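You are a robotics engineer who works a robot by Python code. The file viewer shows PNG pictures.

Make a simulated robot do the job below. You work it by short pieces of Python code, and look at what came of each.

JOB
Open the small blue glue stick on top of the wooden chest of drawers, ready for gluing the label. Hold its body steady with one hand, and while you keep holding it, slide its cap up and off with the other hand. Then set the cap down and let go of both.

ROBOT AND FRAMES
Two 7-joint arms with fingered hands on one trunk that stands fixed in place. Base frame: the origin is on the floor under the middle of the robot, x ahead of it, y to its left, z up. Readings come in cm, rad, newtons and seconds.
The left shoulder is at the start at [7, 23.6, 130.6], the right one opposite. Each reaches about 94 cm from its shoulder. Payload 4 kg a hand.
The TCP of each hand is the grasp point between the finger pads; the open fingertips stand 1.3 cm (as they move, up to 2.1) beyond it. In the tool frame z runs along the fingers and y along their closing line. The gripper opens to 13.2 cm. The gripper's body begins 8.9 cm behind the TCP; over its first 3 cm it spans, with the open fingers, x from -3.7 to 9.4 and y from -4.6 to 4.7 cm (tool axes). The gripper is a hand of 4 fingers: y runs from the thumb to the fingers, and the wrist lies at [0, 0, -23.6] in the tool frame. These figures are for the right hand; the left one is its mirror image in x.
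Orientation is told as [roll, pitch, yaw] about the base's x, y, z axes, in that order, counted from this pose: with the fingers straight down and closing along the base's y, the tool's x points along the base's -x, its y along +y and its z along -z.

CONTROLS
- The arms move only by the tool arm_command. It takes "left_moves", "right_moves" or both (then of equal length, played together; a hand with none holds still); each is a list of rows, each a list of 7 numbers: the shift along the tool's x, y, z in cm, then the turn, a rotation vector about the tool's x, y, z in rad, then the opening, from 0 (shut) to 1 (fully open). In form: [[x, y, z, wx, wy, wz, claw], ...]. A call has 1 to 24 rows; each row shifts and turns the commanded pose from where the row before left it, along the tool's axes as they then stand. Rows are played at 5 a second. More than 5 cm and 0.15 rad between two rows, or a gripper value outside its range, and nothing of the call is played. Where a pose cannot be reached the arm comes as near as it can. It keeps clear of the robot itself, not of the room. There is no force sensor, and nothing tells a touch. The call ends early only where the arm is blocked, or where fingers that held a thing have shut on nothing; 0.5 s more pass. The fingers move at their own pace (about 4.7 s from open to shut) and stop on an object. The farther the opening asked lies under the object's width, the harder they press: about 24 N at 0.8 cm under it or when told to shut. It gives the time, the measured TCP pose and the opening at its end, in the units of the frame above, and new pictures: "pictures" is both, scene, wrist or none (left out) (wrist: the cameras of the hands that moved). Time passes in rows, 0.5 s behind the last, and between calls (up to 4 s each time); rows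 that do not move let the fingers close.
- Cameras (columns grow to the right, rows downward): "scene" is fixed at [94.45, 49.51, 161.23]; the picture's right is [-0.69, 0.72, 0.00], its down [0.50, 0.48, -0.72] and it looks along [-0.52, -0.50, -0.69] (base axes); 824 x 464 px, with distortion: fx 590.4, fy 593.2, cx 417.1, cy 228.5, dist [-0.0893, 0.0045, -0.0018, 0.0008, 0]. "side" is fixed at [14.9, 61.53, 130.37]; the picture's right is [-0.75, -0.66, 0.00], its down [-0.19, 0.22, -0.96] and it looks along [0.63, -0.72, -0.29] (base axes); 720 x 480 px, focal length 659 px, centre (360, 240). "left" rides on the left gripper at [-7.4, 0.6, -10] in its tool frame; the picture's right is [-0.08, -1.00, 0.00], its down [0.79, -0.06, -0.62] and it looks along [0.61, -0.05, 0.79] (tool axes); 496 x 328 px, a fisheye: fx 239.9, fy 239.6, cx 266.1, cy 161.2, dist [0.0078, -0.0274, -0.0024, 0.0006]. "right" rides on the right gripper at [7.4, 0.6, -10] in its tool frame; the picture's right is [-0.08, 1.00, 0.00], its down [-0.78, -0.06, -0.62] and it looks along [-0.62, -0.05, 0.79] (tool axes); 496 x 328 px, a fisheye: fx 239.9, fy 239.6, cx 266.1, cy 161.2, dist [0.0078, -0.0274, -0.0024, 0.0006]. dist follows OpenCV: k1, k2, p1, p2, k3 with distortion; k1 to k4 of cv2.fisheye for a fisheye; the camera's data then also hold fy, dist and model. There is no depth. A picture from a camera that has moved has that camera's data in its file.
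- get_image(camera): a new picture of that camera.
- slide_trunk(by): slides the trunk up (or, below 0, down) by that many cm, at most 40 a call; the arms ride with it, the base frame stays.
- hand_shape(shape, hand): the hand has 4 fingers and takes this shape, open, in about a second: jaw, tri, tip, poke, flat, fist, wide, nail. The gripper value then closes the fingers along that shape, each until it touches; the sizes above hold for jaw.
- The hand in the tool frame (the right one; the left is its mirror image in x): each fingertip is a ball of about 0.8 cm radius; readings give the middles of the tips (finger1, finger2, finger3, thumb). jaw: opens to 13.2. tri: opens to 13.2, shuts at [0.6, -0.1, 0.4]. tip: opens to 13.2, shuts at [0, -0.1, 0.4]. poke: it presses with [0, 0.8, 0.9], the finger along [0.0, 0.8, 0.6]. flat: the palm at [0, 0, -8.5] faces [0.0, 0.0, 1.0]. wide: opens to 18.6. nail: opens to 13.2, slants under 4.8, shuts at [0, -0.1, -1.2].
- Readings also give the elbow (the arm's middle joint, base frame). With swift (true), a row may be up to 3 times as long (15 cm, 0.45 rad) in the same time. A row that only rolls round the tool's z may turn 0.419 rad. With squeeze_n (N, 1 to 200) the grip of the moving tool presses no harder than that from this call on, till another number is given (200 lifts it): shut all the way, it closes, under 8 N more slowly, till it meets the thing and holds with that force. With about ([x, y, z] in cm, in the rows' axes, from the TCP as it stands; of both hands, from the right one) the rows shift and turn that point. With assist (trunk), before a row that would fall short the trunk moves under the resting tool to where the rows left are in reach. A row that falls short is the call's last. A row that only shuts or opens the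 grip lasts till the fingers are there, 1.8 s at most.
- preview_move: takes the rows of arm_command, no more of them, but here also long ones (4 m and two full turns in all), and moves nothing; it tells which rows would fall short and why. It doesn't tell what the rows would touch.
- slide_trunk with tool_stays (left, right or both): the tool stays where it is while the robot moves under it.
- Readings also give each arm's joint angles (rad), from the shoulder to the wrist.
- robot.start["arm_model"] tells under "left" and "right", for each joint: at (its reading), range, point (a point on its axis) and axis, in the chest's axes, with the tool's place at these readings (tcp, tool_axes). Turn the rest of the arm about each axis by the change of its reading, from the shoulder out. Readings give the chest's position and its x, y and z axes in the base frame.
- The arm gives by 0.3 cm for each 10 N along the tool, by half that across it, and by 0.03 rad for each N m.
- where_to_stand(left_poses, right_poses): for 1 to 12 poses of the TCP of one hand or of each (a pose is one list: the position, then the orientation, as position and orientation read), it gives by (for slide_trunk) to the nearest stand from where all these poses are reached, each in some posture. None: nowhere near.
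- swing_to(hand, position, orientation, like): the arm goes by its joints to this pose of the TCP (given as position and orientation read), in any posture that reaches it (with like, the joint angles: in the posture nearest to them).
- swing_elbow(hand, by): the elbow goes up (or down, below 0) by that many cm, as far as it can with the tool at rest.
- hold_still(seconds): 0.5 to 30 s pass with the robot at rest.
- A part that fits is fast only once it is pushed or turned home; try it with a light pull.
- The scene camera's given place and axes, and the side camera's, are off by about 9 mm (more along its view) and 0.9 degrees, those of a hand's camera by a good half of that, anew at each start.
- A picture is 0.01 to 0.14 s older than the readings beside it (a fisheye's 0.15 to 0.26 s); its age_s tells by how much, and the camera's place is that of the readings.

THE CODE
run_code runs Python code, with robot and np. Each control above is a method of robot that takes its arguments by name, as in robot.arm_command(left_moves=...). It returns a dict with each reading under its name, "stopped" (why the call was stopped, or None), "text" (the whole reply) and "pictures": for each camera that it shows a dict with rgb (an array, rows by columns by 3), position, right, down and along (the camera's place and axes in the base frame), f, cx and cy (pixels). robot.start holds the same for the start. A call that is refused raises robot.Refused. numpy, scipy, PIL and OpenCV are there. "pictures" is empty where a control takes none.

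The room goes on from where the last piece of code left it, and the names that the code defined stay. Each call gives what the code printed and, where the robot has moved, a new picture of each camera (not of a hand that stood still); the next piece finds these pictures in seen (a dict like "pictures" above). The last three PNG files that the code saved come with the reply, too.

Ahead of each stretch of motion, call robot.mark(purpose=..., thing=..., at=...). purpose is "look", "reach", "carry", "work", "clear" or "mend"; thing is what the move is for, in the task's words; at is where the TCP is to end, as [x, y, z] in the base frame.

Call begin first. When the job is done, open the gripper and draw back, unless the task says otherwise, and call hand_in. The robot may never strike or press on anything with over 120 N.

Request:
begin()

```text
The code runs in /workdir/runs/start0.
time: 0.0
left_position: [57.95, 34.06, 115.84]
left_orientation: [0.001, 0.001, 0.0]
left_width: 13.16
left_shape: jaw
left_fingertips: [[-2.3, 7.49, 0.57], [-0.05, 7.4, 0.46], [2.37, 7.45, 0.51], [0.0, -7.64, 0.35]]
left_joint angles: [2.269, 0.686, -2.229, 1.461, -1.463, 0.534, -2.515]
left_elbow: [29.67, 43.52, 147.48]
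right_position: [53.44, -16.61, 121.54]
right_orientation: [-0.002, 0.001, -0.001]
right_width: 13.19
right_shape: jaw
right_fingertips: [[2.39, 7.42, 0.48], [-0.03, 7.37, 0.53], [-2.3, 7.38, 0.57], [0.05, -7.48, 0.44]]
right_joint angles: [2.337, 0.459, -2.026, 1.641, -1.461, 0.663, 1.059]
right_elbow: [31.41, -36.0, 152.04]
trunk travel left (down, up): [-78.5, 15.5]
chest position: [0.58, 0.15, 130.51]
chest axes: [[1.0, -0.0002, -0.0038], [0.0002, 1.0, -0.0006], [0.0038, 0.0006, 1.0]]
at 0 s; pictures: scene, right, left, side
```

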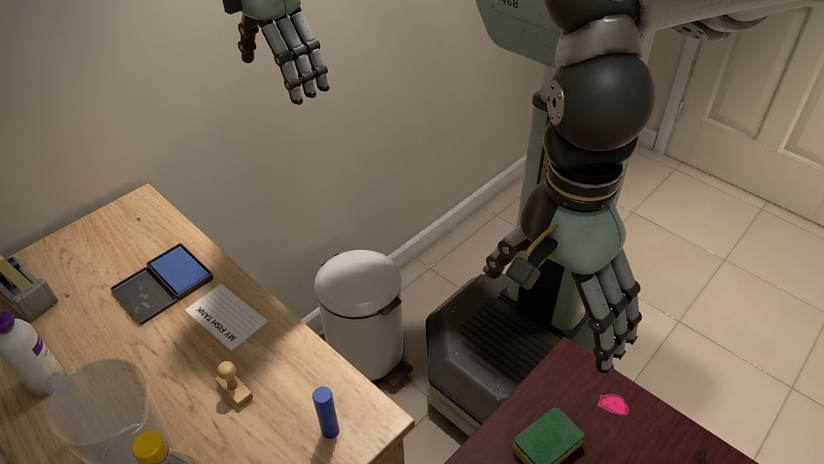

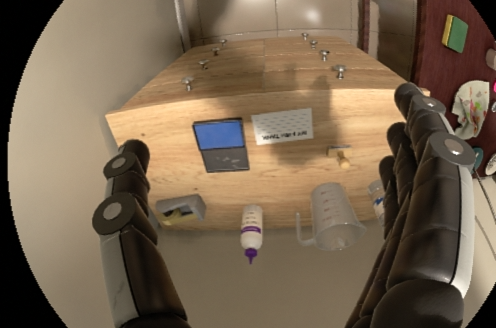

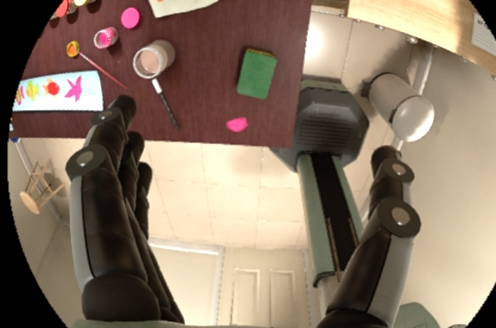

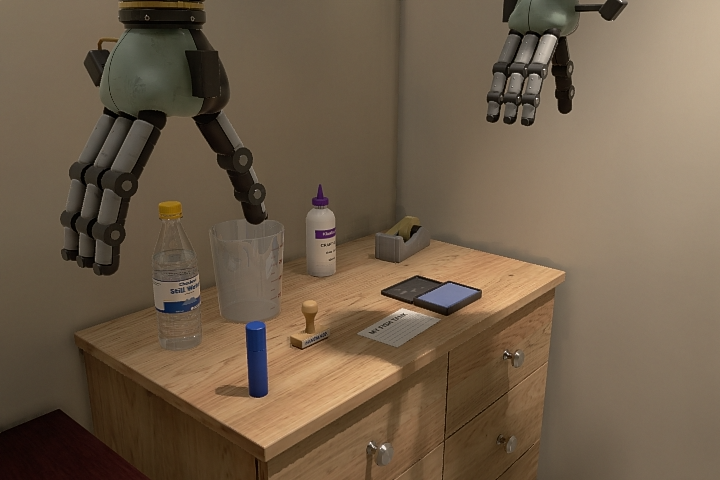

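```python
import cv2, json
from PIL import Image
S=robot.start
print(S.keys())
for k,v in S['pictures'].items():
    print(k,{a:(b if a!='rgb' else b.shape) for a,b in v.items()})
print(S['arm_model'])
def crop(p,box,s,name):
    im=Image.fromarray(np.asarray(p['rgb']).astype(np.uint8)).crop(box)
    im=im.resize((im.width*s,im.height*s),Image.BICUBIC); im.save(name)
crop(S['pictures']['scene'],(290,370,370,450),10,'a.png')
crop(S['pictures']['side'],(210,310,310,410),9,'b.png')
```

```text
dict_keys(['stopped', 'text', 'time', 'left_position', 'left_orientation', 'left_width', 'left_shape', 'left_fingertips', 'left_joint angles', 'left_elbow', 'right_position', 'right_orientation', 'right_width', 'right_shape', 'right_fingertips', 'right_joint angles', 'right_elbow', 'trunk travel left (down, up)', 'chest position', 'chest axes', 'pictures', 'arm_model'])
scene {'position': array([ 94.45,  49.51, 161.23]), 'right': array([-0.69  ,  0.7238,  0.    ]), 'down': array([ 0.4986,  0.4753, -0.725 ]), 'along': array([-0.5247, -0.5002, -0.6888]), 'f': 590.4, 'cx': 417.1, 'cy': 228.5, 'fy': 593.2, 'dist': array([-0.0893,  0.0045, -0.0018,  0.0008,  0.    ]), 'model': 'radial', 'age_s': 0.108, 'rgb': (464, 824, 3)}
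right {'position': array([ 46.16, -15.97, 131.47]), 'right': array([7.810e-02, 9.969e-01, 4.000e-04]), 'down': array([ 0.785 , -0.0618,  0.6163]), 'along': array([ 0.6145, -0.0478, -0.7875]), 'f': 239.9, 'cx': 266.1, 'cy': 161.2, 'fy': 239.6, 'dist': array([ 0.0078, -0.0274, -0.0024,  0.0006]), 'model': 'fisheye', 'age_s': 0.189, 'rgb': (328, 496, 3)}
left {'position': array([ 65.38,  34.53, 125.88]), 'right': array([ 0.0771, -0.997 , -0.0014]), 'down': array([-0.7842, -0.0615,  0.6174]), 'along': array([-0.6157, -0.0465, -0.7866]), 'f': 239.9, 'cx': 266.1, 'cy': 161.2, 'fy': 239.6, 'dist': array([ 0.0078, -0.0274, -0.0024,  0.0006]), 'model': 'fisheye', 'age_s': 0.156, 'rgb': (328, 496, 3)}
side {'position': array([ 14.9 ,  61.53, 130.37]), 'right': array([-0.7501, -0.6613,  0.    ]), 'down': array([-0.1901,  0.2156, -0.9578]), 'along': array([ 0.6334, -0.7185, -0.2874]), 'f': 659.4, 'cx': 360.0, 'cy': 240.0, 'age_s': 0.108, 'rgb': (480, 720, 3)}
{'left': {'at': [2.26928, 0.68504, -2.22948, 1.46014, -1.46224, 0.53477, -2.51432], 'range': [[-1.15192, 2.96706], [-0.40143, 2.56563], [-2.56563, 2.56563], [0.03491, 2.51327], [-1.46608, 1.46608], [-2.00713, 2.00713], [-3.00197, 3.00197]], 'point': [[6.5, 16.15, 0.06], [6.5, 23.47, 0.07], [12.66, 30.06, 5.28], [29.47, 43.52, 17.01], [54.52, 30.61, 16.15], [56.91, 33.85, 9.41], [56.95, 33.86, 3.91]], 'axis': [[0.0, -1.0, -0.0006], [-0.646, -0.0005, 0.7633], [-0.5911, -0.6324, -0.5007], [0.2153, 0.4745, -0.8535], [-0.5017, -0.6961, -0.5135], [-0.8096, 0.587, -0.0048], [-0.0065, -0.0008, 1.0]], 'slides': [False, False, False, False, False, False, False], 'tcp': [57.07, 33.87, -14.22], 'tool_axes': [[-1.0, 0.0001, -0.0065], [0.0001, 1.0, 0.0008], [0.0065, 0.0008, -1.0]]}, 'right': {'at': [2.33682, 0.45955, -2.02685, 1.64131, -1.46119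, 0.66235, 1.06011], 'range': [[-1.15192, 2.96706], [-0.40143, 2.56563], [-2.56563, 2.56563], [0.03491, 2.51327], [-1.46608, 1.46608], [-2.00713, 2.00713], [-3.00197, 3.00197]], 'point': [[6.5, -16.31, 0.04], [6.5, -23.63, 0.04], [13.21, -28.26, 6.54], [30.71, -36.52, 21.58], [48.14, -14.37, 21.21], [52.39, -16.72, 15.05], [52.43, -16.72, 9.55]], 'axis': [[0.0, -1.0, -0.0006], [0.6961, 0.0004, -0.718], [0.6435, -0.4438, 0.6236], [-0.4847, 0.3942, 0.7808], [0.6837, -0.386, 0.6193], [0.4892, 0.8722, 0.0035], [0.0065, 0.0004, -1.0]], 'slides': [False, False, False, False, False, False, False], 'tcp': [52.55, -16.71, -8.58], 'tool_axes': [[-1.0, 0.0004, -0.0065], [0.0004, 1.0, 0.0004], [0.0065, 0.0004, -1.0]]}}
at 0 s; pictures: a.png, b.png
```

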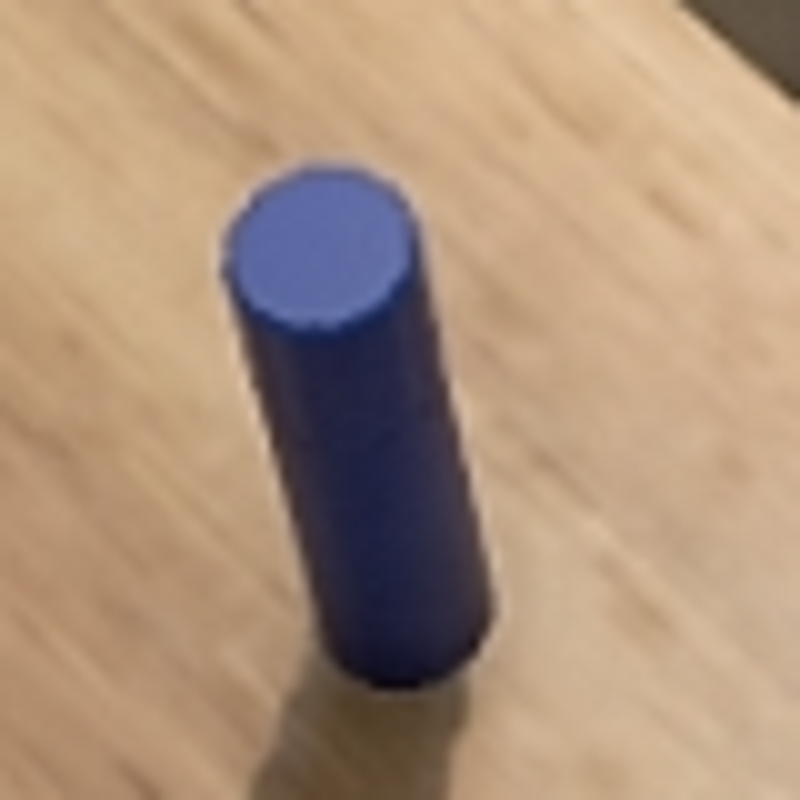

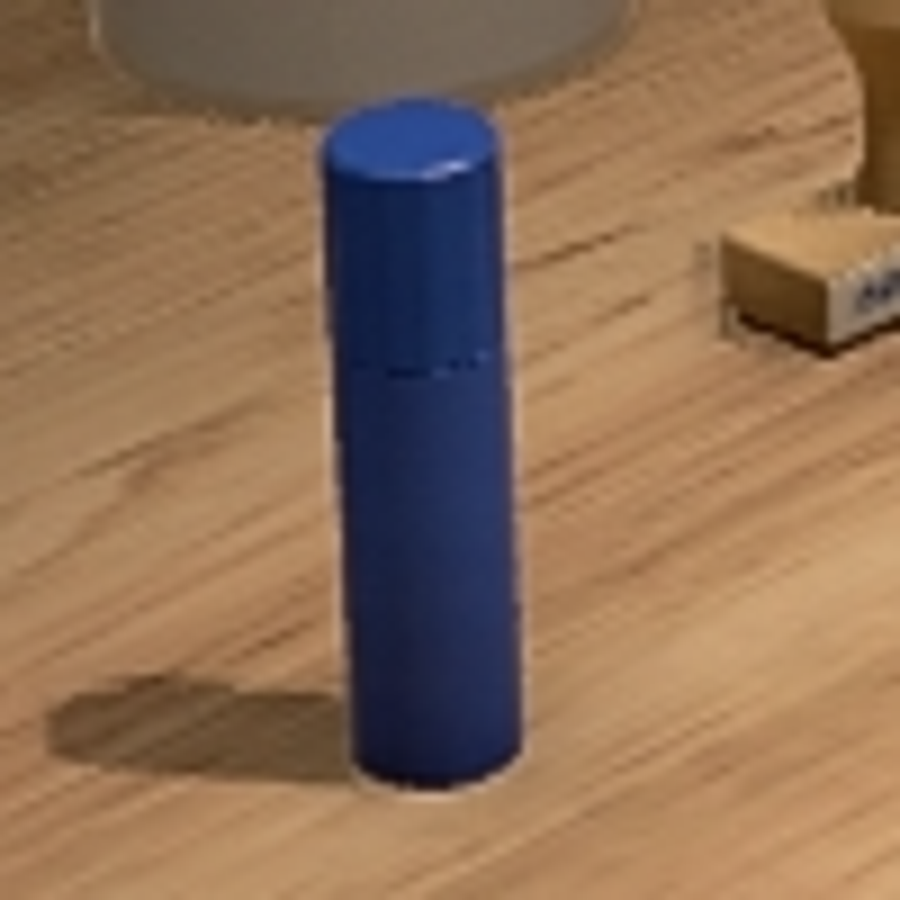

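```python
from scipy.spatial.transform import Rotation as Rot
from PIL import ImageDraw
def Kmat(p): return np.array([[p['f'],0,p['cx']],[0,p.get('fy',p['f']),p['cy']],[0,0,1.]])
def Rc(p): return np.array([p['right'],p['down'],p['along']],float).T
def ray(p,uv):
    pt=np.array([[uv]],float)
    if p.get('model')=='fisheye': n=cv2.fisheye.undistortPoints(pt,Kmat(p),np.array(p['dist'],float))
    else: n=cv2.undistortPoints(pt,Kmat(p),np.array(p.get('dist',np.zeros(5)),float))
    d=Rc(p)@np.array([*n[0,0],1.]); return np.array(p['position'],float),d/np.linalg.norm(d)
def proj(p,X):
    X=np.atleast_2d(np.array(X,float)); c=(X-p['position'])@Rc(p)
    if p.get('model')=='fisheye':
        r=np.hypot(c[:,0],c[:,1]); th=np.arctan2(r,c[:,2]); k=p['dist']
        td=th*(1+k[0]*th**2+k[1]*th**4+k[2]*th**6+k[3]*th**8)
        return np.c_[p['cx']+p['f']*td*c[:,0]/r,p['cy']+p['fy']*td*c[:,1]/r]
    return cv2.projectPoints(c,np.zeros(3),np.zeros(3),Kmat(p),np.array(p.get('dist',np.zeros(5)),float))[0][:,0]
def tri(*rs):
    A=np.zeros((3,3));b=np.zeros(3)
    for o,d in rs:
        M=np.eye(3)-np.outer(d,d);A+=M;b+=M@o
    X=np.linalg.solve(A,b)
    return X.round(2),[round(float(np.linalg.norm(np.cross(X-o,d))),2) for o,d in rs]
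def onz(p,uv,z):
    o,d=ray(p,uv); return (o+d*(z-o[2])/d[2]).round(2)
R0=np.diag([-1.,1,-1])
def Rof(o): return Rot.from_euler('xyz',o).as_matrix()@R0
def ori(R): return Rot.from_matrix(R@R0.T).as_euler('xyz')
sc,sd,cr,cl=[S['pictures'][k] for k in ('scene','side','right','left')]
print('top',tri(ray(sc,(321.6,394.2)),ray(sd,(255.3,325.1))))
print('bot',tri(ray(sc,(330,430.5)),ray(sd,(258.2,392.3))))
print('corner FL',tri(ray(sc,(414,420)),ray(sd,(265,448))))
print('corner FR',tri(ray(sc,(148,183)),ray(sd,(565,271)),ray(cr,(106,115))))
print('stamp top',tri(ray(sc,(226,368)),ray(sd,(309.5,307))))
print('bottle cap',tri(ray(sc,(148,444)),ray(sd,(170,204))))
print('glue tip',tri(ray(sd,(320,184)),ray(cr,(251,263))))
for n,p,box,s in (('scene',sc,(200,0,700,400),3),('side',sd,(40,0,640,300),3)):
    im=Image.fromarray(p['rgb']).crop(box); im=im.resize((im.width*s,im.height*s),Image.BICUBIC); d=ImageDraw.Draw(im)
    for h in ('left','right'):
        T=np.array(S[h+'_position'])+np.array(S[h+'_fingertips'])@Rof(S[h+'_orientation']).T
        for X,(u,v) in zip(T,proj(p,T)):
            r=0.8*p['f']/((X-p['position'])@p['along'])*s
            x,y=(u+.5-box[0])*s,(v+.5-box[1])*s
            d.ellipse((x-r,y-r,x+r,y+r),outline='red')
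    im.save(n+'.png')
```

```text
top (array([74.61, 13.96, 96.51]), [0.44, 0.44])
bot (array([74.62, 14.03, 87.19]), [0.44, 0.44])
corner FL (array([65.36, 20.92, 86.64]), [0.46, 0.46])
corner FR (array([ 64.88, -55.85,  86.53]), [1.35, 1.15, 0.98])
stamp top (array([80.07, -0.62, 92.84]), [0.51, 0.51])
bottle cap (array([ 93.66,  12.63, 108.6 ]), [0.54, 0.54])
glue tip (array([ 99.14, -23.54, 104.52]), [0.88, 0.88])
at 0 s; pictures: scene.png, side.png
```

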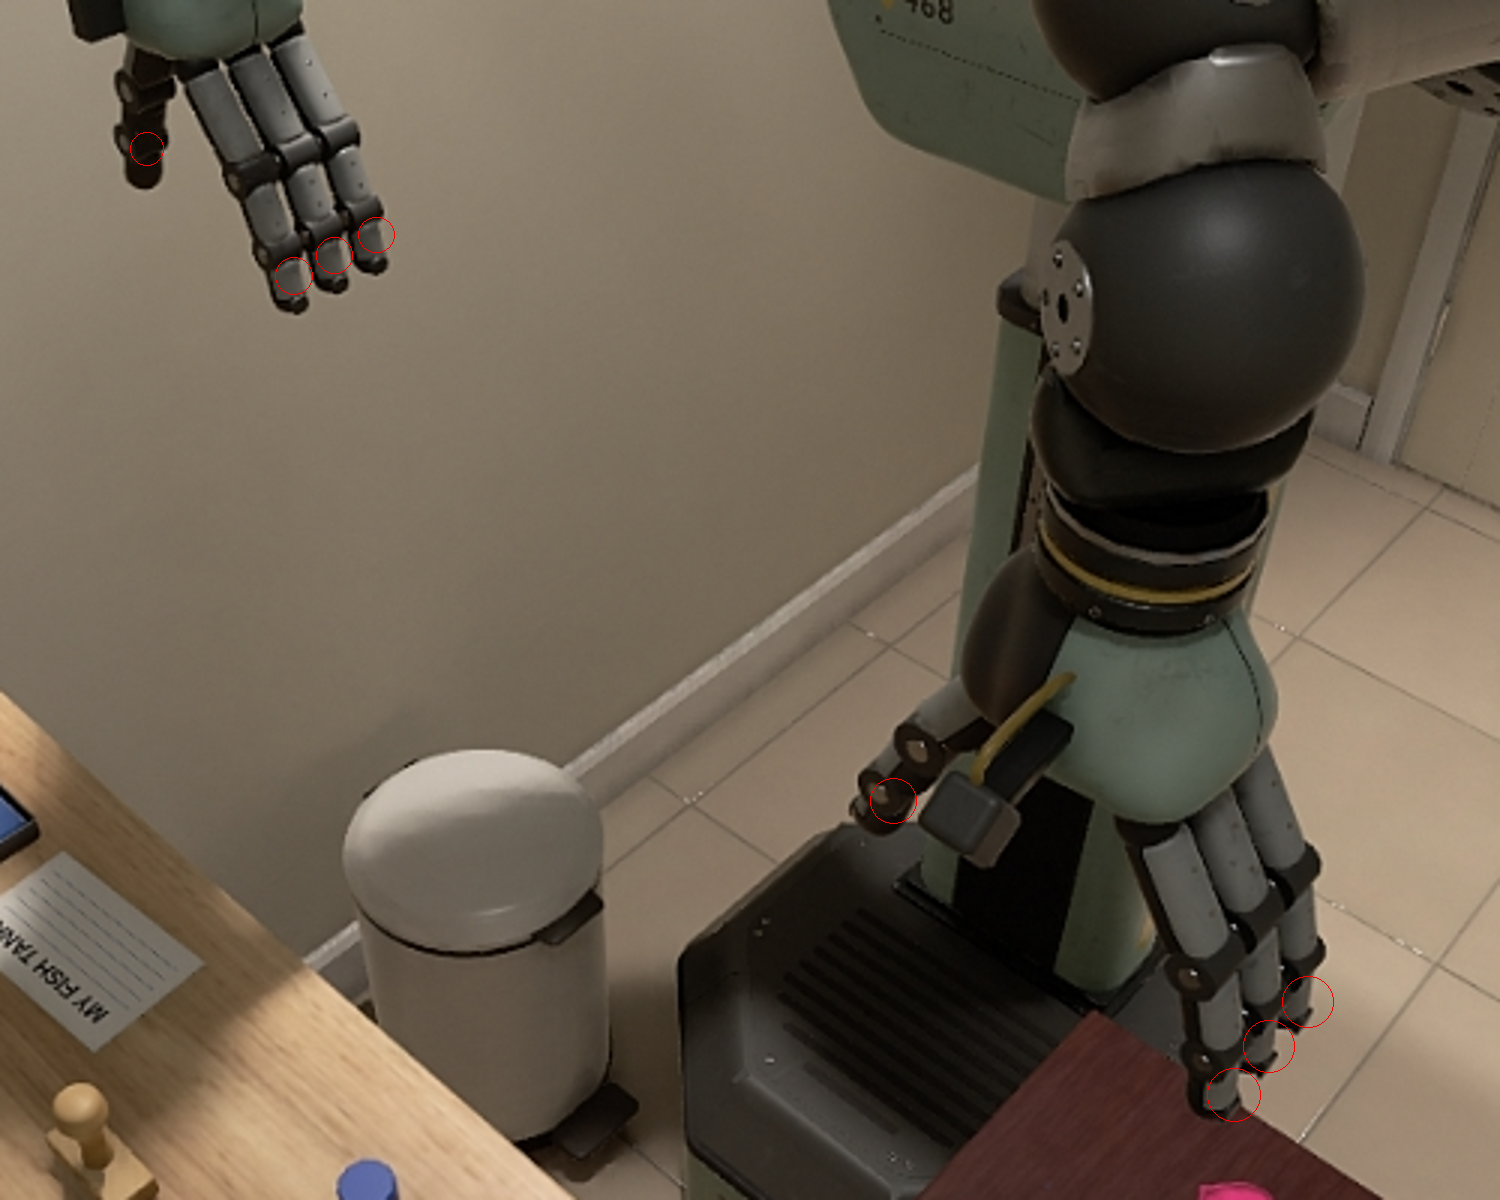

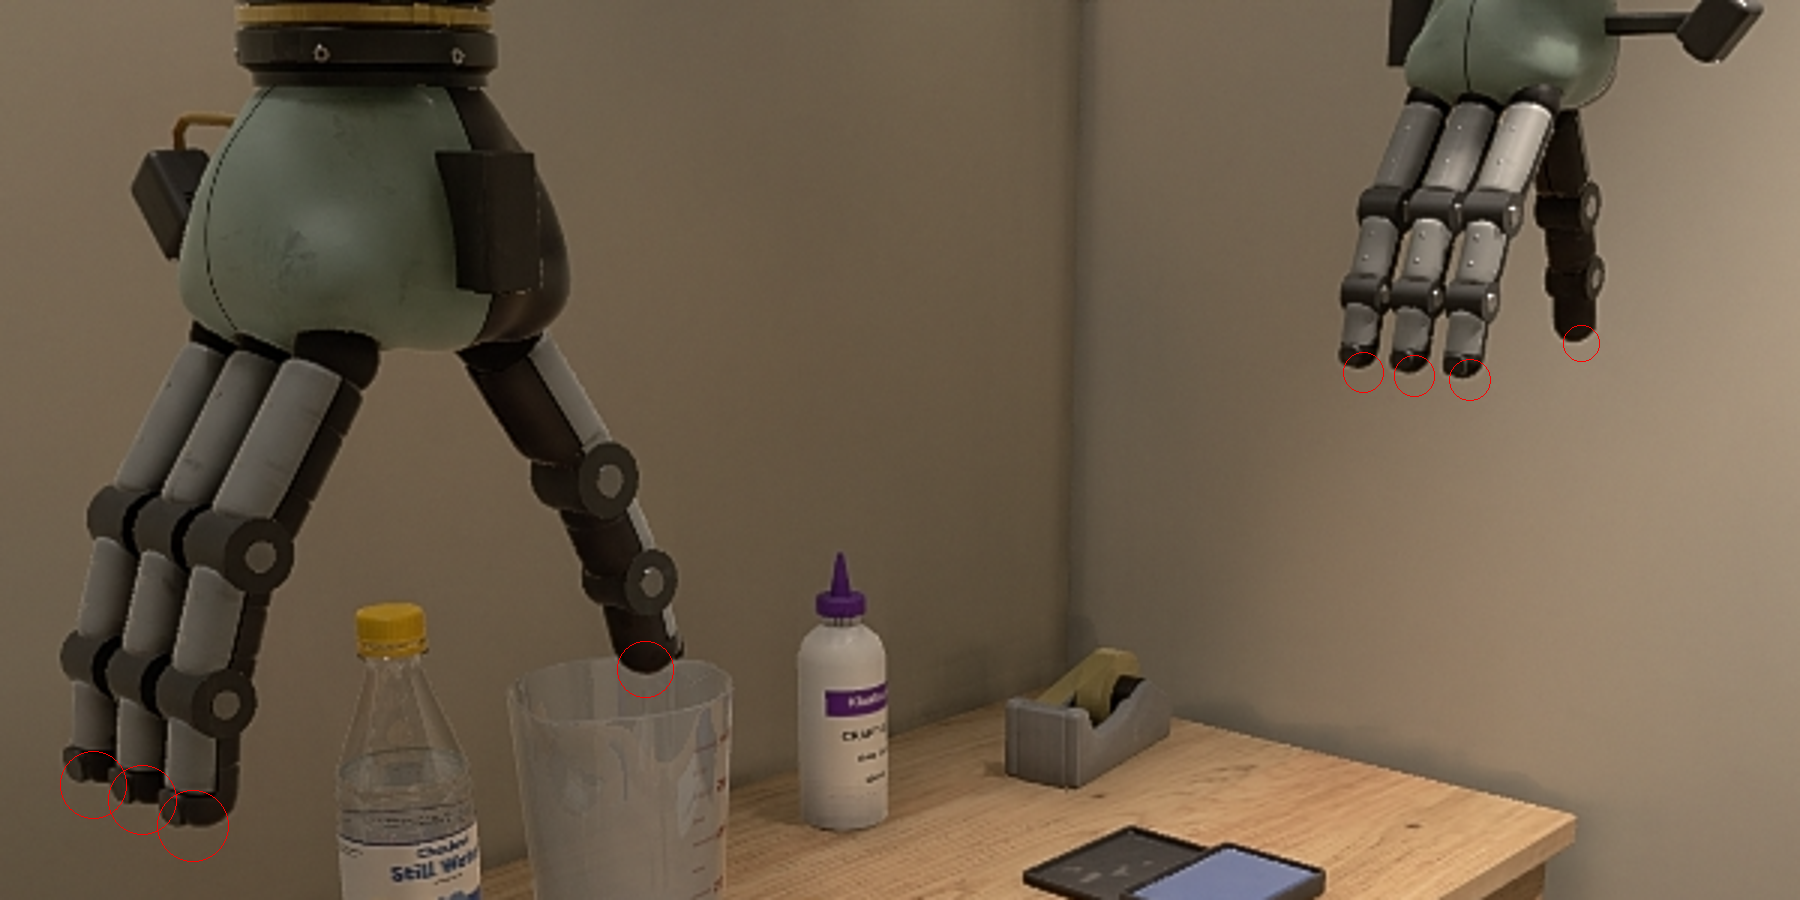

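```python
def avg(cam,n=6):
    ps=[robot.get_image(camera=cam)['pictures'][cam] for _ in range(n)]
    p=dict(ps[-1]); p['rgb']=np.mean([q['rgb'] for q in ps],0).round().astype(np.uint8); return p
crop(sc,(80,170,430,460),4,'a.png')
crop(sd,(230,230,590,470),4,'b.png')
crop(cr,(90,70,420,270),5,'c.png')
```

```text
at 0 s; pictures: a.png, b.png, c.png
```

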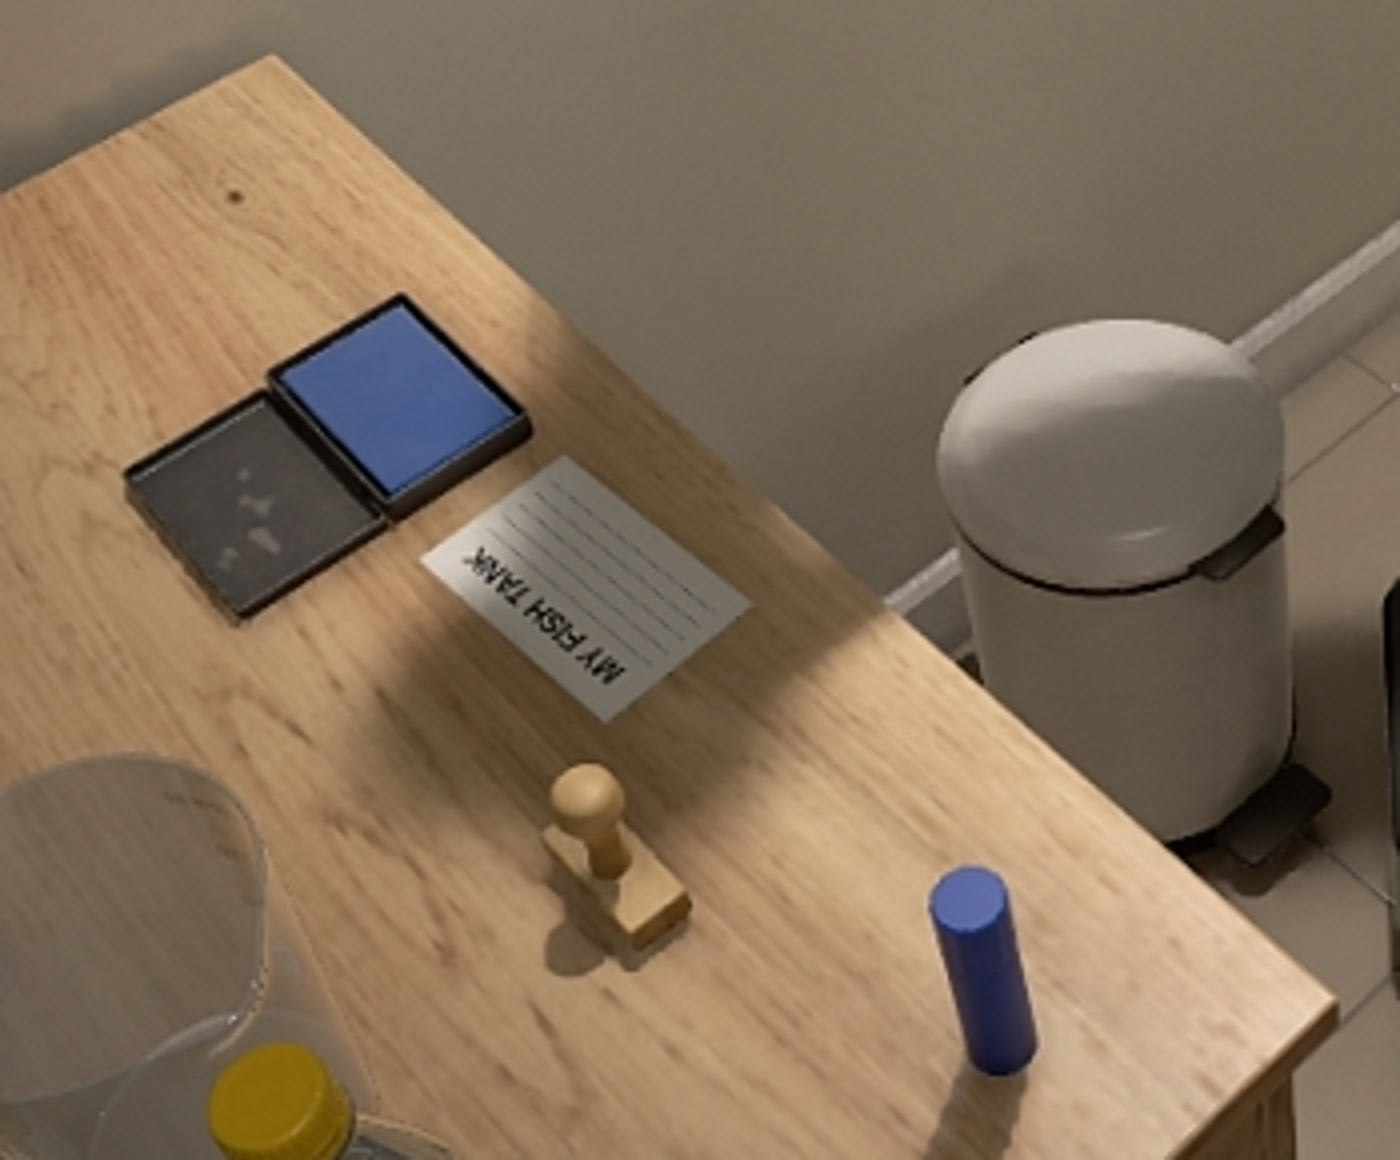

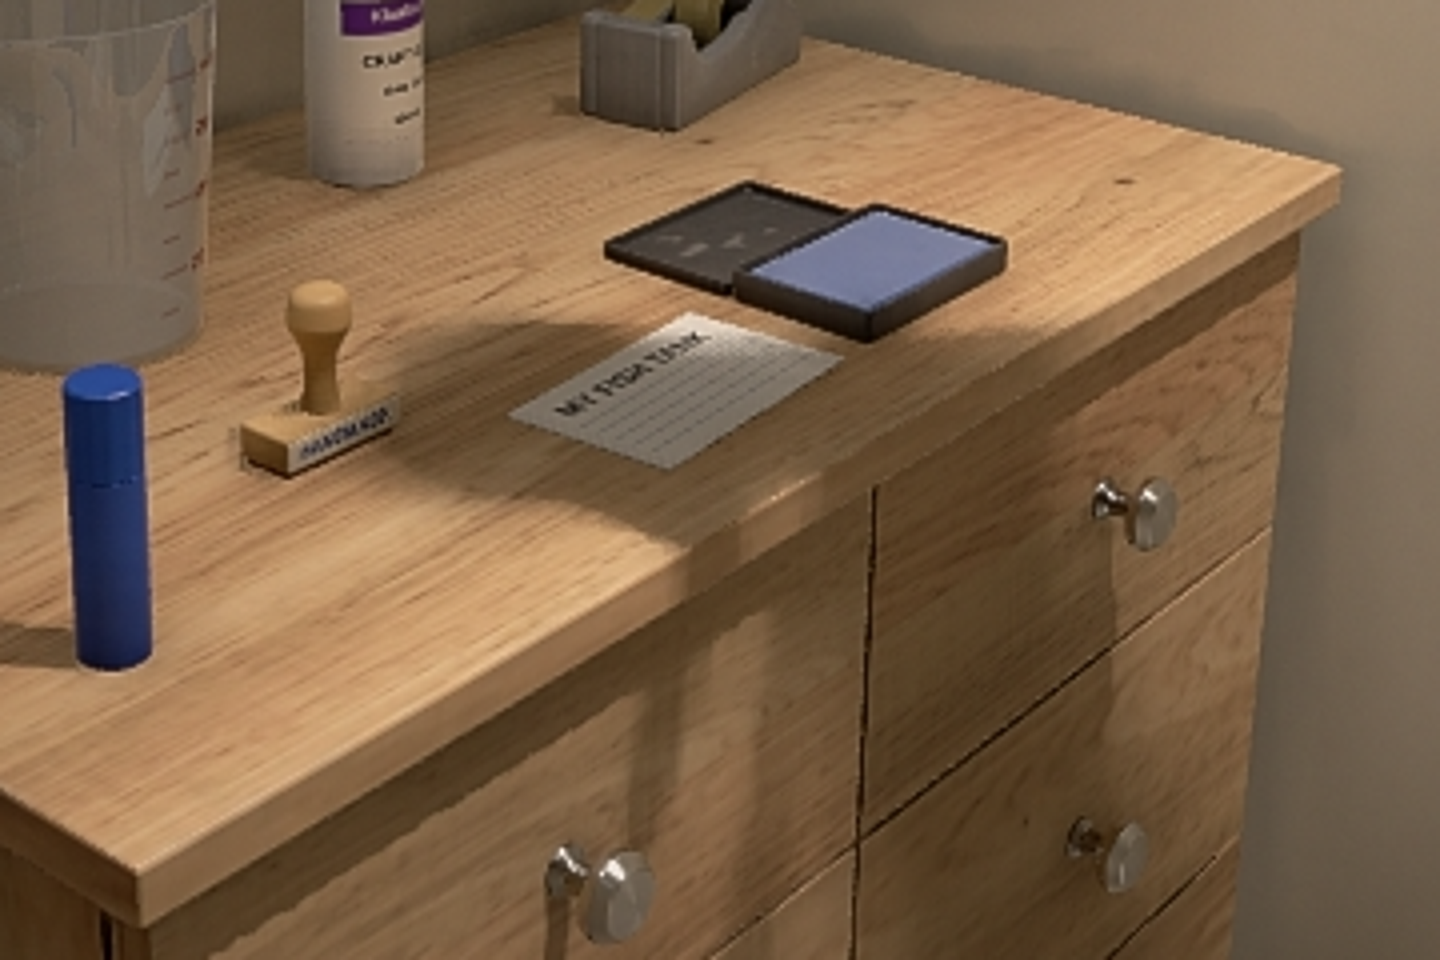

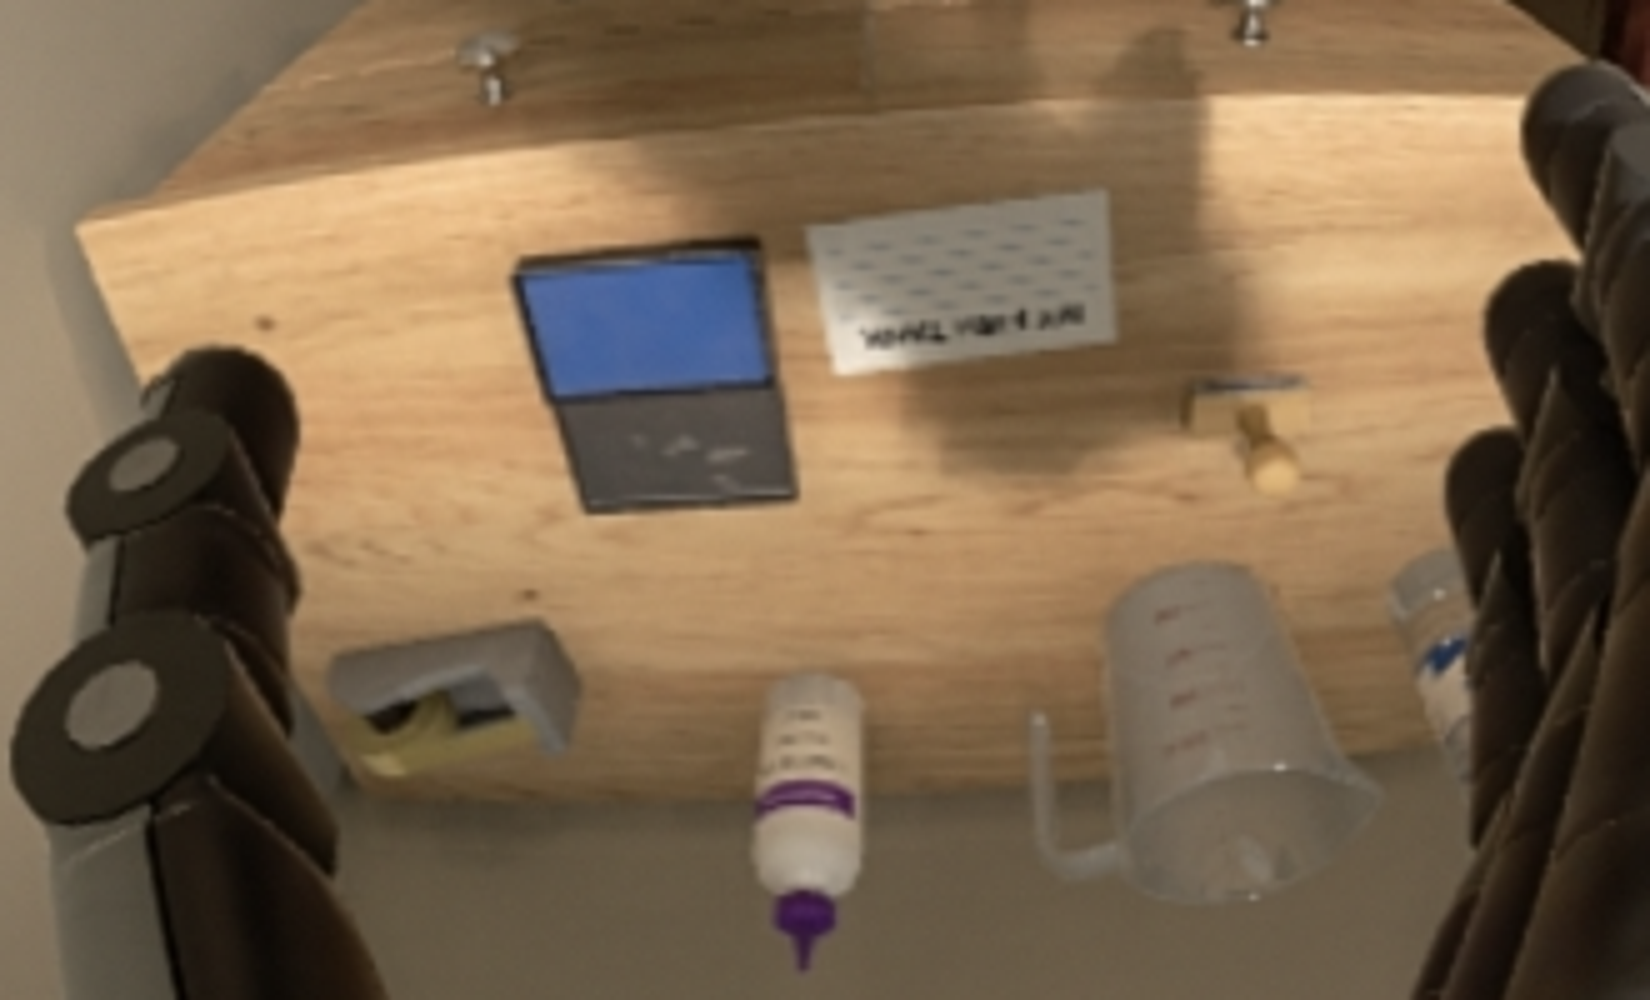

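```python
from scipy.optimize import least_squares
np.set_printoptions(precision=3,suppress=True,linewidth=160)
def uv(box,s,x,y): return (box[0]+x/s-.5,box[1]+y/s-.5)
def tips(r,h): return np.array(r[h+'_position'])+np.array(r[h+'_fingertips'])@Rof(r[h+'_orientation']).T
obs=[] # cam name, pic, point (name or xyz), uv, sigma
A=lambda x,y:uv((80,170),4,x,y);B=lambda x,y:uv((230,230),4,x,y);C=lambda x,y:uv((90,70),5,x,y)
for n,a,b,c in [('T_l1',(563,454),(845,357),(806,228)),('T_l2',(755,604),(669,470),(1107,189)),('T_l3',(607,722),(508,414),(1116,341)),('T_l4',(419,558),(688,312),(836,375)),
  ('T_k1',(235,197),(1124,181),(265,323)),('T_k2',None,(704,141),(529,596)),('T_fr',(273,53),(1341,167),(76,230)),('T_fl',(1337,1001),(138,872),None),
  ('stamp',(588,801),(319,308),(1272,467)),('p1',(401,303),(997,243),(521,277)),('p2',(516,412),(868,309),(750,257)),('p3',(390,494),(748,271),(768,377)),('p4',(278,376),(877,210),(556,396))]:
    if a: obs.append(('scene',sc,n,A(*a),.6))
    if b: obs.append(('side',sd,n,B(*b),.6))
    if c: obs.append(('right',cr,n,C(*c),.6))
obs+= [('scene',sc,'S_top',uv((290,370),10,321,245),.4),('side',sd,'S_top',uv((210,310),9,412,139),.4),
       ('scene',sc,'S_bot',uv((290,370),10,405,610),.7),('side',sd,'S_bot',uv((210,310),9,438,745),.6)]
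for h,cam,p,box,L in (('right','scene',sc,(200,0),[(369,255),(330,274),(289,294),(143,170)]),('left','scene',sc,(200,0),[(1215,1093),(1253,1050),(1290,1008),(878,812)]),
   ('right','side',sd,(40,0),[(1465,357),(1410,352),(1359,348),(1574,323)]),('left','side',sd,(40,0),[(99,750),(148,770),(201,792),(647,645)])):
    for X,l in zip(tips(S,h),L): obs.append((cam,p,X,uv(box,3,*l),1.5))
CAMS=['scene','side','right','left']
def corr(p,d):
    q=dict(p);R=Rc(p);q['position']=np.array(p['position'])+R@d[:3];R2=R@Rot.from_rotvec(d[3:]).as_matrix()
    q['right'],q['down'],q['along']=R2.T;return q
def BA(verbose=True):
    global D,PT,ZT,ST
    names=sorted({o[2] for o in obs if isinstance(o[2],str) and not o[2].startswith('S_')})
    x0=[0]*24+[87,74.6,14,9.4]
    for n in names:
        rs=[ray(o[1],o[3]) for o in obs if isinstance(o[2],str) and o[2]==n]; x0+=list(tri(*rs)[0])
    def un(x):
        D={c:x[6*i:6*i+6] for i,c in enumerate(CAMS)};P={n:x[28+3*i:31+3*i] for i,n in enumerate(names)}
        P['S_bot']=np.array([x[25],x[26],x[24]]);P['S_top']=P['S_bot']+[0,0,x[27]];return D,P
    def f(x):
        D,P=un(x);r=[]
        for c,p,n,u,s in obs: r+=list((proj(corr(p,D[c]),P[n] if isinstance(n,str) else n)[0]-u)/s)
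        for c in CAMS:
            k=1 if c in('scene','side') else .55
            r+=list(D[c]/(k*np.array([.55,.55,.9,.01,.01,.01])))
        r+=[(P[n][2]-x[24])/.06 for n in names if n.startswith('T_')]
        return np.array(r)
    s=least_squares(f,np.array(x0,float),loss='soft_l1',f_scale=2,x_scale='jac');D,PT=un(s.x);ZT=s.x[24];ST=s.x[25:28]
    sig=np.sqrt(np.diag(np.linalg.inv(s.jac.T@s.jac)))
    print('table',ZT,'stick',ST,'sig',sig[24:28],'rms',np.sqrt(np.mean(s.fun**2)))
    for c in CAMS: print(c,D[c])
    if verbose:
        for n in PT: print(n,PT[n])
    for i,o in enumerate(obs):
        if np.abs(s.fun[2*i:2*i+2]).max()>2: print('res',o[0],o[2],s.fun[2*i:2*i+2]*o[4])
BA()
sd2=corr(sd,D['side']);sc2=corr(sc,D['scene'])
dep=(PT['S_top']-sd2['position'])@sd2['along'];print('dia',(499-324)/9*dep/659.4)
dep=(PT['S_bot']-sd2['position'])@sd2['along'];print('dia',(523-352)/9*dep/659.4)
o,d=ray(sd2,uv((210,310),9,420,372)); t=(np.linalg.norm(ST[:2]-o[:2])-1.25)/np.linalg.norm(d[:2]);print('seam',o+d*t,(o+d*t)[2]-ZT)
print('jug',onz(sd2,(250,308),ZT),'bottle',onz(sd2,(181,338),ZT),'back corner',onz(sd2,(75,335),ZT))
print('red table corner',tri(ray(sc2,(566,336)),ray(cl,(293,148))))
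```

```text
table 86.06932942081833 stick [74.086 13.692  9.477] sig [0.192 0.132 0.122 0.088] rms 0.49889757753321523
scene [ 0.393  0.248 -0.835  0.01  -0.     0.004]
side [-0.465  0.018 -0.321 -0.014  0.008 -0.006]
right [-0.042  0.168  0.516 -0.003  0.003  0.003]
left [-0.  0.  0. -0. -0. -0.]
T_fl [64.704 20.947 85.992]
T_fr [ 64.519 -56.628  86.04 ]
T_k1 [ 71.359 -47.483  86.042]
T_k2 [ 89.924 -38.505  86.049]
T_l1 [ 69.409 -20.937  86.105]
T_l2 [68.492 -8.216 86.109]
T_l3 [76.021 -7.707 86.121]
T_l4 [ 76.937 -20.37   86.106]
p1 [ 69.871 -33.253  87.333]
p2 [ 69.905 -23.239  87.443]
p3 [ 76.137 -23.326  87.295]
p4 [ 76.161 -33.203  87.295]
stamp [79.707 -1.249 91.558]
S_bot [74.086 13.692 86.069]
S_top [74.086 13.692 95.546]
dia 2.424904420772943
dia 2.4514850913949493
seam [73.138 14.507 92.6  ] 6.5308238739061295
jug [95.95 -3.25 86.07] bottle [94.86 11.13 86.07] back corner [107.7   21.28  86.07]
red table corner (array([29.17, 24.86, 73.82]), [0.45, 0.45])
at 0 s; pictures: none, as the robot has not moved
```

```python
from scipy.spatial.transform import Slerp
def Rgrip(az,dn,xup):
    az,dn=np.radians([az,dn]);z=np.array([np.cos(az)*np.cos(dn),np.sin(az)*np.cos(dn),-np.sin(dn)])
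    up=np.array([np.cos(az)*np.sin(dn),np.sin(az)*np.sin(dn),np.cos(dn)]);x=up if xup else -up
    return np.c_[x,np.cross(z,x),z]
cmd={h:(np.array(S[h+'_position']),Rof(S[h+'_orientation']),1.0) for h in('left','right')}
def rows(start,poses):
    p,R,_=start;out=[]
    for q,Q,g in poses:
        out.append([float(v) for v in (*(R.T@(q-p)),*Rot.from_matrix(R.T@Q).as_rotvec(),g)]);p,R=q,Q
    return out
def line(a,b,n,ease=0.,via=None):
    sl=Slerp([0,1],Rot.from_matrix([a[1],b[1]]));out=[]
    for i in range(1,n+1):
        t=i/n;t=min(1,(1-ease)*t+ease*(3*t*t-2*t**3))
        p=a[0]+(b[0]-a[0])*t if via is None else (1-t)**2*a[0]+2*t*(1-t)*np.array(via)+t*t*b[0]
        out.append((p,sl(t).as_matrix(),a[2]+(b[2]-a[2])*t))
    return out
G=np.array([*ST[:2],ZT])
for az,dn in((-45,20),(-60,18)):
    R=Rgrip(az,dn,False);p=G+[0,0,4.1]
    print('L',az,dn,robot.preview_move(left_moves=rows(cmd['left'],line(cmd['left'],(p-7*R[:,2],R,.45),16)+[(p,R,.45)]))['text'])
for az,dn,xu in((45,45,True),(35,45,True),(45,35,True),(45,45,False),(40,52,False)):
    R=Rgrip(az,dn,xu);p=G+[0,0,8.2]
    r=robot.preview_move(right_moves=rows(cmd['right'],line(cmd['right'],(p-7*R[:,2],R,.45),20)+[(p,R,.45),(p+[0,0,6],R,.45),(p+[-3,-8,6],R,.45),(p+[-3,-8,-6.5],R,.45)]))
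    print('R',az,dn,xu,r['text'])
print(r.keys())
```

```text
L -45 20 left hand would fall short: row 15, 16 (row 15: joint 3, 7 at its end (1 is at the shoulder); short by 1.7 cm and 0.087 rad; another posture of the arm reaches the last pose; with assist the robot looks for a place from which the rows are in reach)
left fingertips at the last pose, as now bent (base frame): [[80.1, 17.8, 92.3], [79.5, 18.4, 90.1], [79.0, 19.0, 88.0], [68.8, 7.9, 90.2]]
L -60 18 every row is in reach
left fingertips at the last pose, as now bent (base frame): [[80.9, 16.2, 92.3], [80.6, 16.8, 90.1], [80.2, 17.4, 87.9], [67.5, 9.4, 90.2]]
R 45 45 True every row is in reach
right fingertips at the last pose, as now bent (base frame): [[77.6, 1.9, 89.2], [76.5, 0.7, 87.5], [75.3, -0.4, 85.9], [65.9, 11.2, 87.6]]
R 35 45 True every row is in reach
right fingertips at the last pose, as now bent (base frame): [[76.9, 0.8, 89.2], [75.6, -0.1, 87.5], [74.2, -1.1, 85.9], [66.9, 12.0, 87.6]]
R 45 35 True every row is in reach
right fingertips at the last pose, as now bent (base frame): [[77.5, 1.7, 89.5], [76.6, 0.8, 87.6], [75.6, -0.2, 85.8], [66.0, 11.3, 87.7]]
R 45 45 False every row is in reach
right fingertips at the last pose, as now bent (base frame): [[64.9, 10.1, 85.9], [66.0, 11.2, 87.6], [67.2, 12.4, 89.2], [76.5, 0.7, 87.6]]
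R 40 52 False every row is in reach
right fingertips at the last pose, as now bent (base frame): [[65.1, 10.5, 86.1], [66.5, 11.6, 87.6], [67.9, 12.8, 89.0], [76.0, 0.2, 87.6]]
dict_keys(['stopped', 'text', 'every row is in reach', 'right fingertips at the last pose, as now bent (base frame)', 'pictures'])
at 0 s; pictures: scene, side
```

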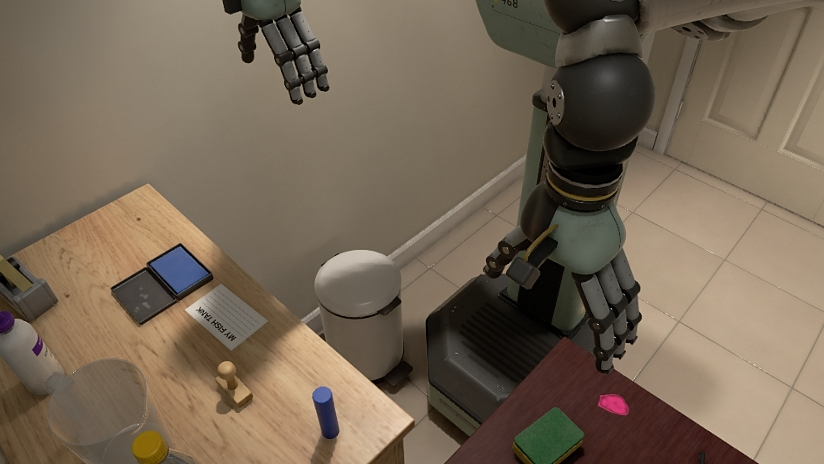

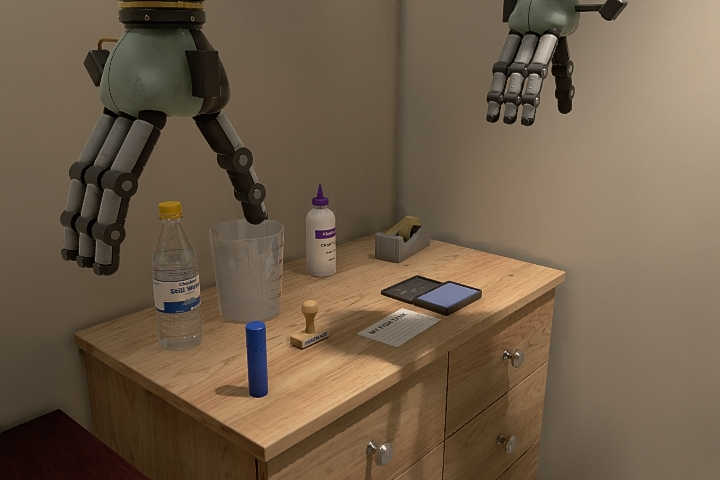

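```python
AM=S['arm_model'];CP=np.array(S['chest position']);CA=np.array(S['chest axes']).T
def fk(h,q):
    m=AM[h];R=np.eye(3);t=np.zeros(3);pts=[]
    for i in range(7):
        a=np.array(m['axis'][i]);p=np.array(m['point'][i]);pts.append(CP+CA@(R@p+t))
        Q=Rot.from_rotvec(a/np.linalg.norm(a)*(q[i]-m['at'][i])).as_matrix();t=t+R@(p-Q@p);R=R@Q
    return CP+CA@(R@m['tcp']+t),CA@R@np.array(m['tool_axes']).T,pts
def ik(h,p,R,q0):
    rg=np.array(AM[h]['range'])
    def f(q):
        P,Q,_=fk(h,q);return np.r_[P-p,30*Rot.from_matrix(Q@R.T).as_rotvec(),.3*(q-q0),.1*(q-rg.mean(1))/(rg[:,1]-rg[:,0])*4]
    s=least_squares(f,np.clip(q0,rg[:,0]+1e-3,rg[:,1]-1e-3),bounds=(rg[:,0],rg[:,1]));return s.x,np.abs(s.fun[:6]).max()
def sim(h,poses):
    q=np.array(AM[h]['at']);e=0
    for p,R,g in poses: q,ee=ik(h,p,R,q);e=max(e,ee)
    pts=fk(h,q)[2];return q,round(e,2),pts[3],pts[5]
for az,dn in((-55,25),(-60,18),(-65,22),(-70,20),(-80,20)):
    R=Rgrip(az,dn,False);p=G+[0,0,4.1];P=line(cmd['left'],(p-7*R[:,2],R,.45),16)+[(p,R,.45),(p-10*R[:,2],R,.45),(p-15*R[:,2]+[0,0,8],R,.45)]
    print('L',az,dn,sim('left',P[:17]),robot.preview_move(left_moves=rows(cmd['left'],P))['text'].split('\n')[0])
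for az,dn,xu in((45,45,True),(35,45,True),(55,40,True),(45,45,False)):
    R=Rgrip(az,dn,xu);p=G+[0,0,8.2]
    print('R',az,dn,xu,sim('right',line(cmd['right'],(p-7*R[:,2],R,.45),20)+[(p,R,.45)]))
```

```text
L -55 25 (array([ 1.413,  0.555, -2.41 ,  1.078,  0.523,  0.331, -3.002]), np.float64(0.33), array([ 36.973,  40.145, 123.435]), array([ 61.797,  31.234, 100.155])) left hand would fall short: row 15, 18, 19 (row 15: joint 3, 7 at its end (1 is at the shoulder); short by 0.8 cm and 0.052 rad; another posture of the arm reaches the last pose; with assist the robot looks for a place from which the rows are in reach)
L -60 18 (array([ 1.247,  0.529, -2.268,  0.856,  0.658,  0.537, -3.002]), np.float64(0.01), array([ 36.035,  39.069, 118.705]), array([62.842, 33.153, 97.472])) left hand would fall short: row 19 (row 19: joint 3, 7 at its end (1 is at the shoulder); short by 4.8 cm and 0.0 rad; another posture of the arm reaches the last pose; with assist the robot looks for a place from which the rows are in reach)
L -65 22 (array([ 1.271,  0.499, -2.278,  0.784,  0.603,  0.664, -3.002]), np.float64(0.0), array([ 36.725,  38.131, 119.236]), array([64.819, 33.547, 99.022])) left hand would fall short: row 19 (row 19: joint 3, 7 at its end (1 is at the shoulder); short by 1.3 cm and 0.0 rad; another posture of the arm reaches the last pose; with assist the robot looks for a place from which the rows are in reach)
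L -70 20 (array([ 1.155,  0.423, -2.127,  0.534,  0.627,  0.903, -3.002]), np.float64(0.01), array([ 36.406,  35.443, 115.794]), array([66.478, 34.555, 98.255])) every row is in reach
L -80 20 (array([ 1.073,  0.27 , -1.986,  0.174,  0.632,  1.248, -3.002]), np.float64(1.25), array([ 36.583,  30.124, 113.089]), array([68.227, 34.972, 99.428])) left hand would fall short: row 16, 17, 18, 19 (row 16: joint 7 at its end (1 is at the shoulder); short by 1.0 cm and 0.052 rad; another posture of the arm reaches the last pose; with assist the robot looks for a place from which the rows are in reach)
R 45 45 True (array([ 1.149,  0.076, -1.244,  0.982, -0.696, -0.382,  2.796]), np.float64(0.0), array([ 39.293, -23.171, 117.178]), array([ 62.263,   1.881, 110.981]))
R 35 45 True (array([ 1.042,  0.041, -1.097,  1.042, -0.651, -0.644,  2.78 ]), np.float64(0.0), array([ 37.872, -22.123, 114.22 ]), array([ 60.393,   4.113, 110.982]))
R 55 40 True (array([ 1.126,  0.112, -1.225,  0.946, -0.663, -0.179,  2.606]), np.float64(0.0), array([ 38.998, -24.44 , 116.517]), array([ 63.693,  -1.132, 109.462]))
R 45 45 False (array([ 1.353,  0.088, -1.669,  1.016, -0.564, -0.186,  0.012]), np.float64(0.0), array([ 41.067, -23.434, 122.722]), array([ 62.263,   1.874, 110.977]))
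at 0 s; pictures: scene, side
```

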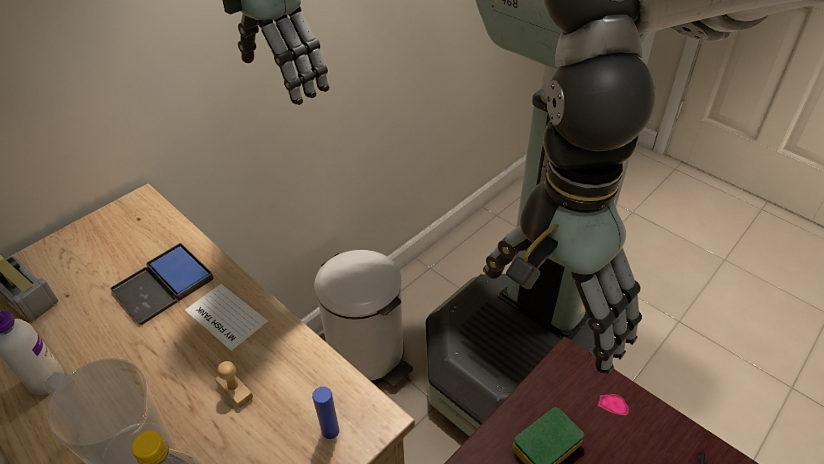

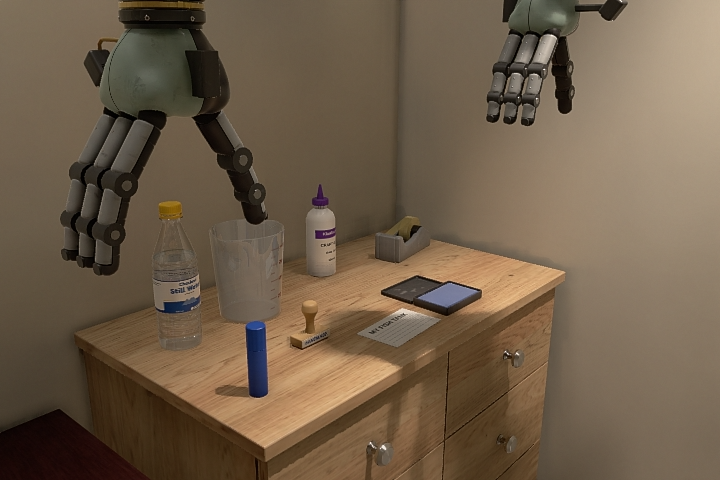

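```python
robot.mark(purpose='reach',thing='glue stick body',at=[float(v) for v in G+[0,0,4.0]])
r=robot.hand_shape(shape='tip',hand='left')
robot.mark(purpose='reach',thing='glue stick cap',at=[float(v) for v in G+[0,0,8.3]])
r=robot.hand_shape(shape='tip',hand='right');print(r['text'])
r1=r
```

```text
time: 1.8
left_position: [57.97, 34.08, 115.87]
left_orientation: [-0.001, 0.001, 0.0]
left_width: 13.17
left_shape: tip
left_fingertips: [[-2.24, 10.12, -1.13], [-0.05, 7.4, 0.46], [2.31, 10.13, -1.1], [0.04, -7.58, 0.42]]
left_joint angles: [2.269, 0.684, -2.231, 1.457, -1.463, 0.536, -2.517]
left_elbow: [29.99, 43.66, 147.2]
right_position: [53.46, -16.58, 121.51]
right_orientation: [-0.003, 0.001, -0.001]
right_width: 13.2
right_shape: tip
right_fingertips: [[2.28, 10.02, -1.03], [-0.03, 7.37, 0.53], [-2.27, 9.96, -0.92], [0.0, -7.64, 0.46]]
right_joint angles: [2.335, 0.457, -2.026, 1.641, -1.463, 0.663, 1.059]
right_elbow: [31.41, -36.0, 152.04]
trunk travel left (down, up): [-78.5, 15.5]
chest position: [0.58, 0.15, 130.51]
chest axes: [[1.0, 0.0, -0.0038], [0.0, 1.0, -0.0006], [0.0038, 0.0006, 1.0]]
at 2 s; pictures: scene, side
```

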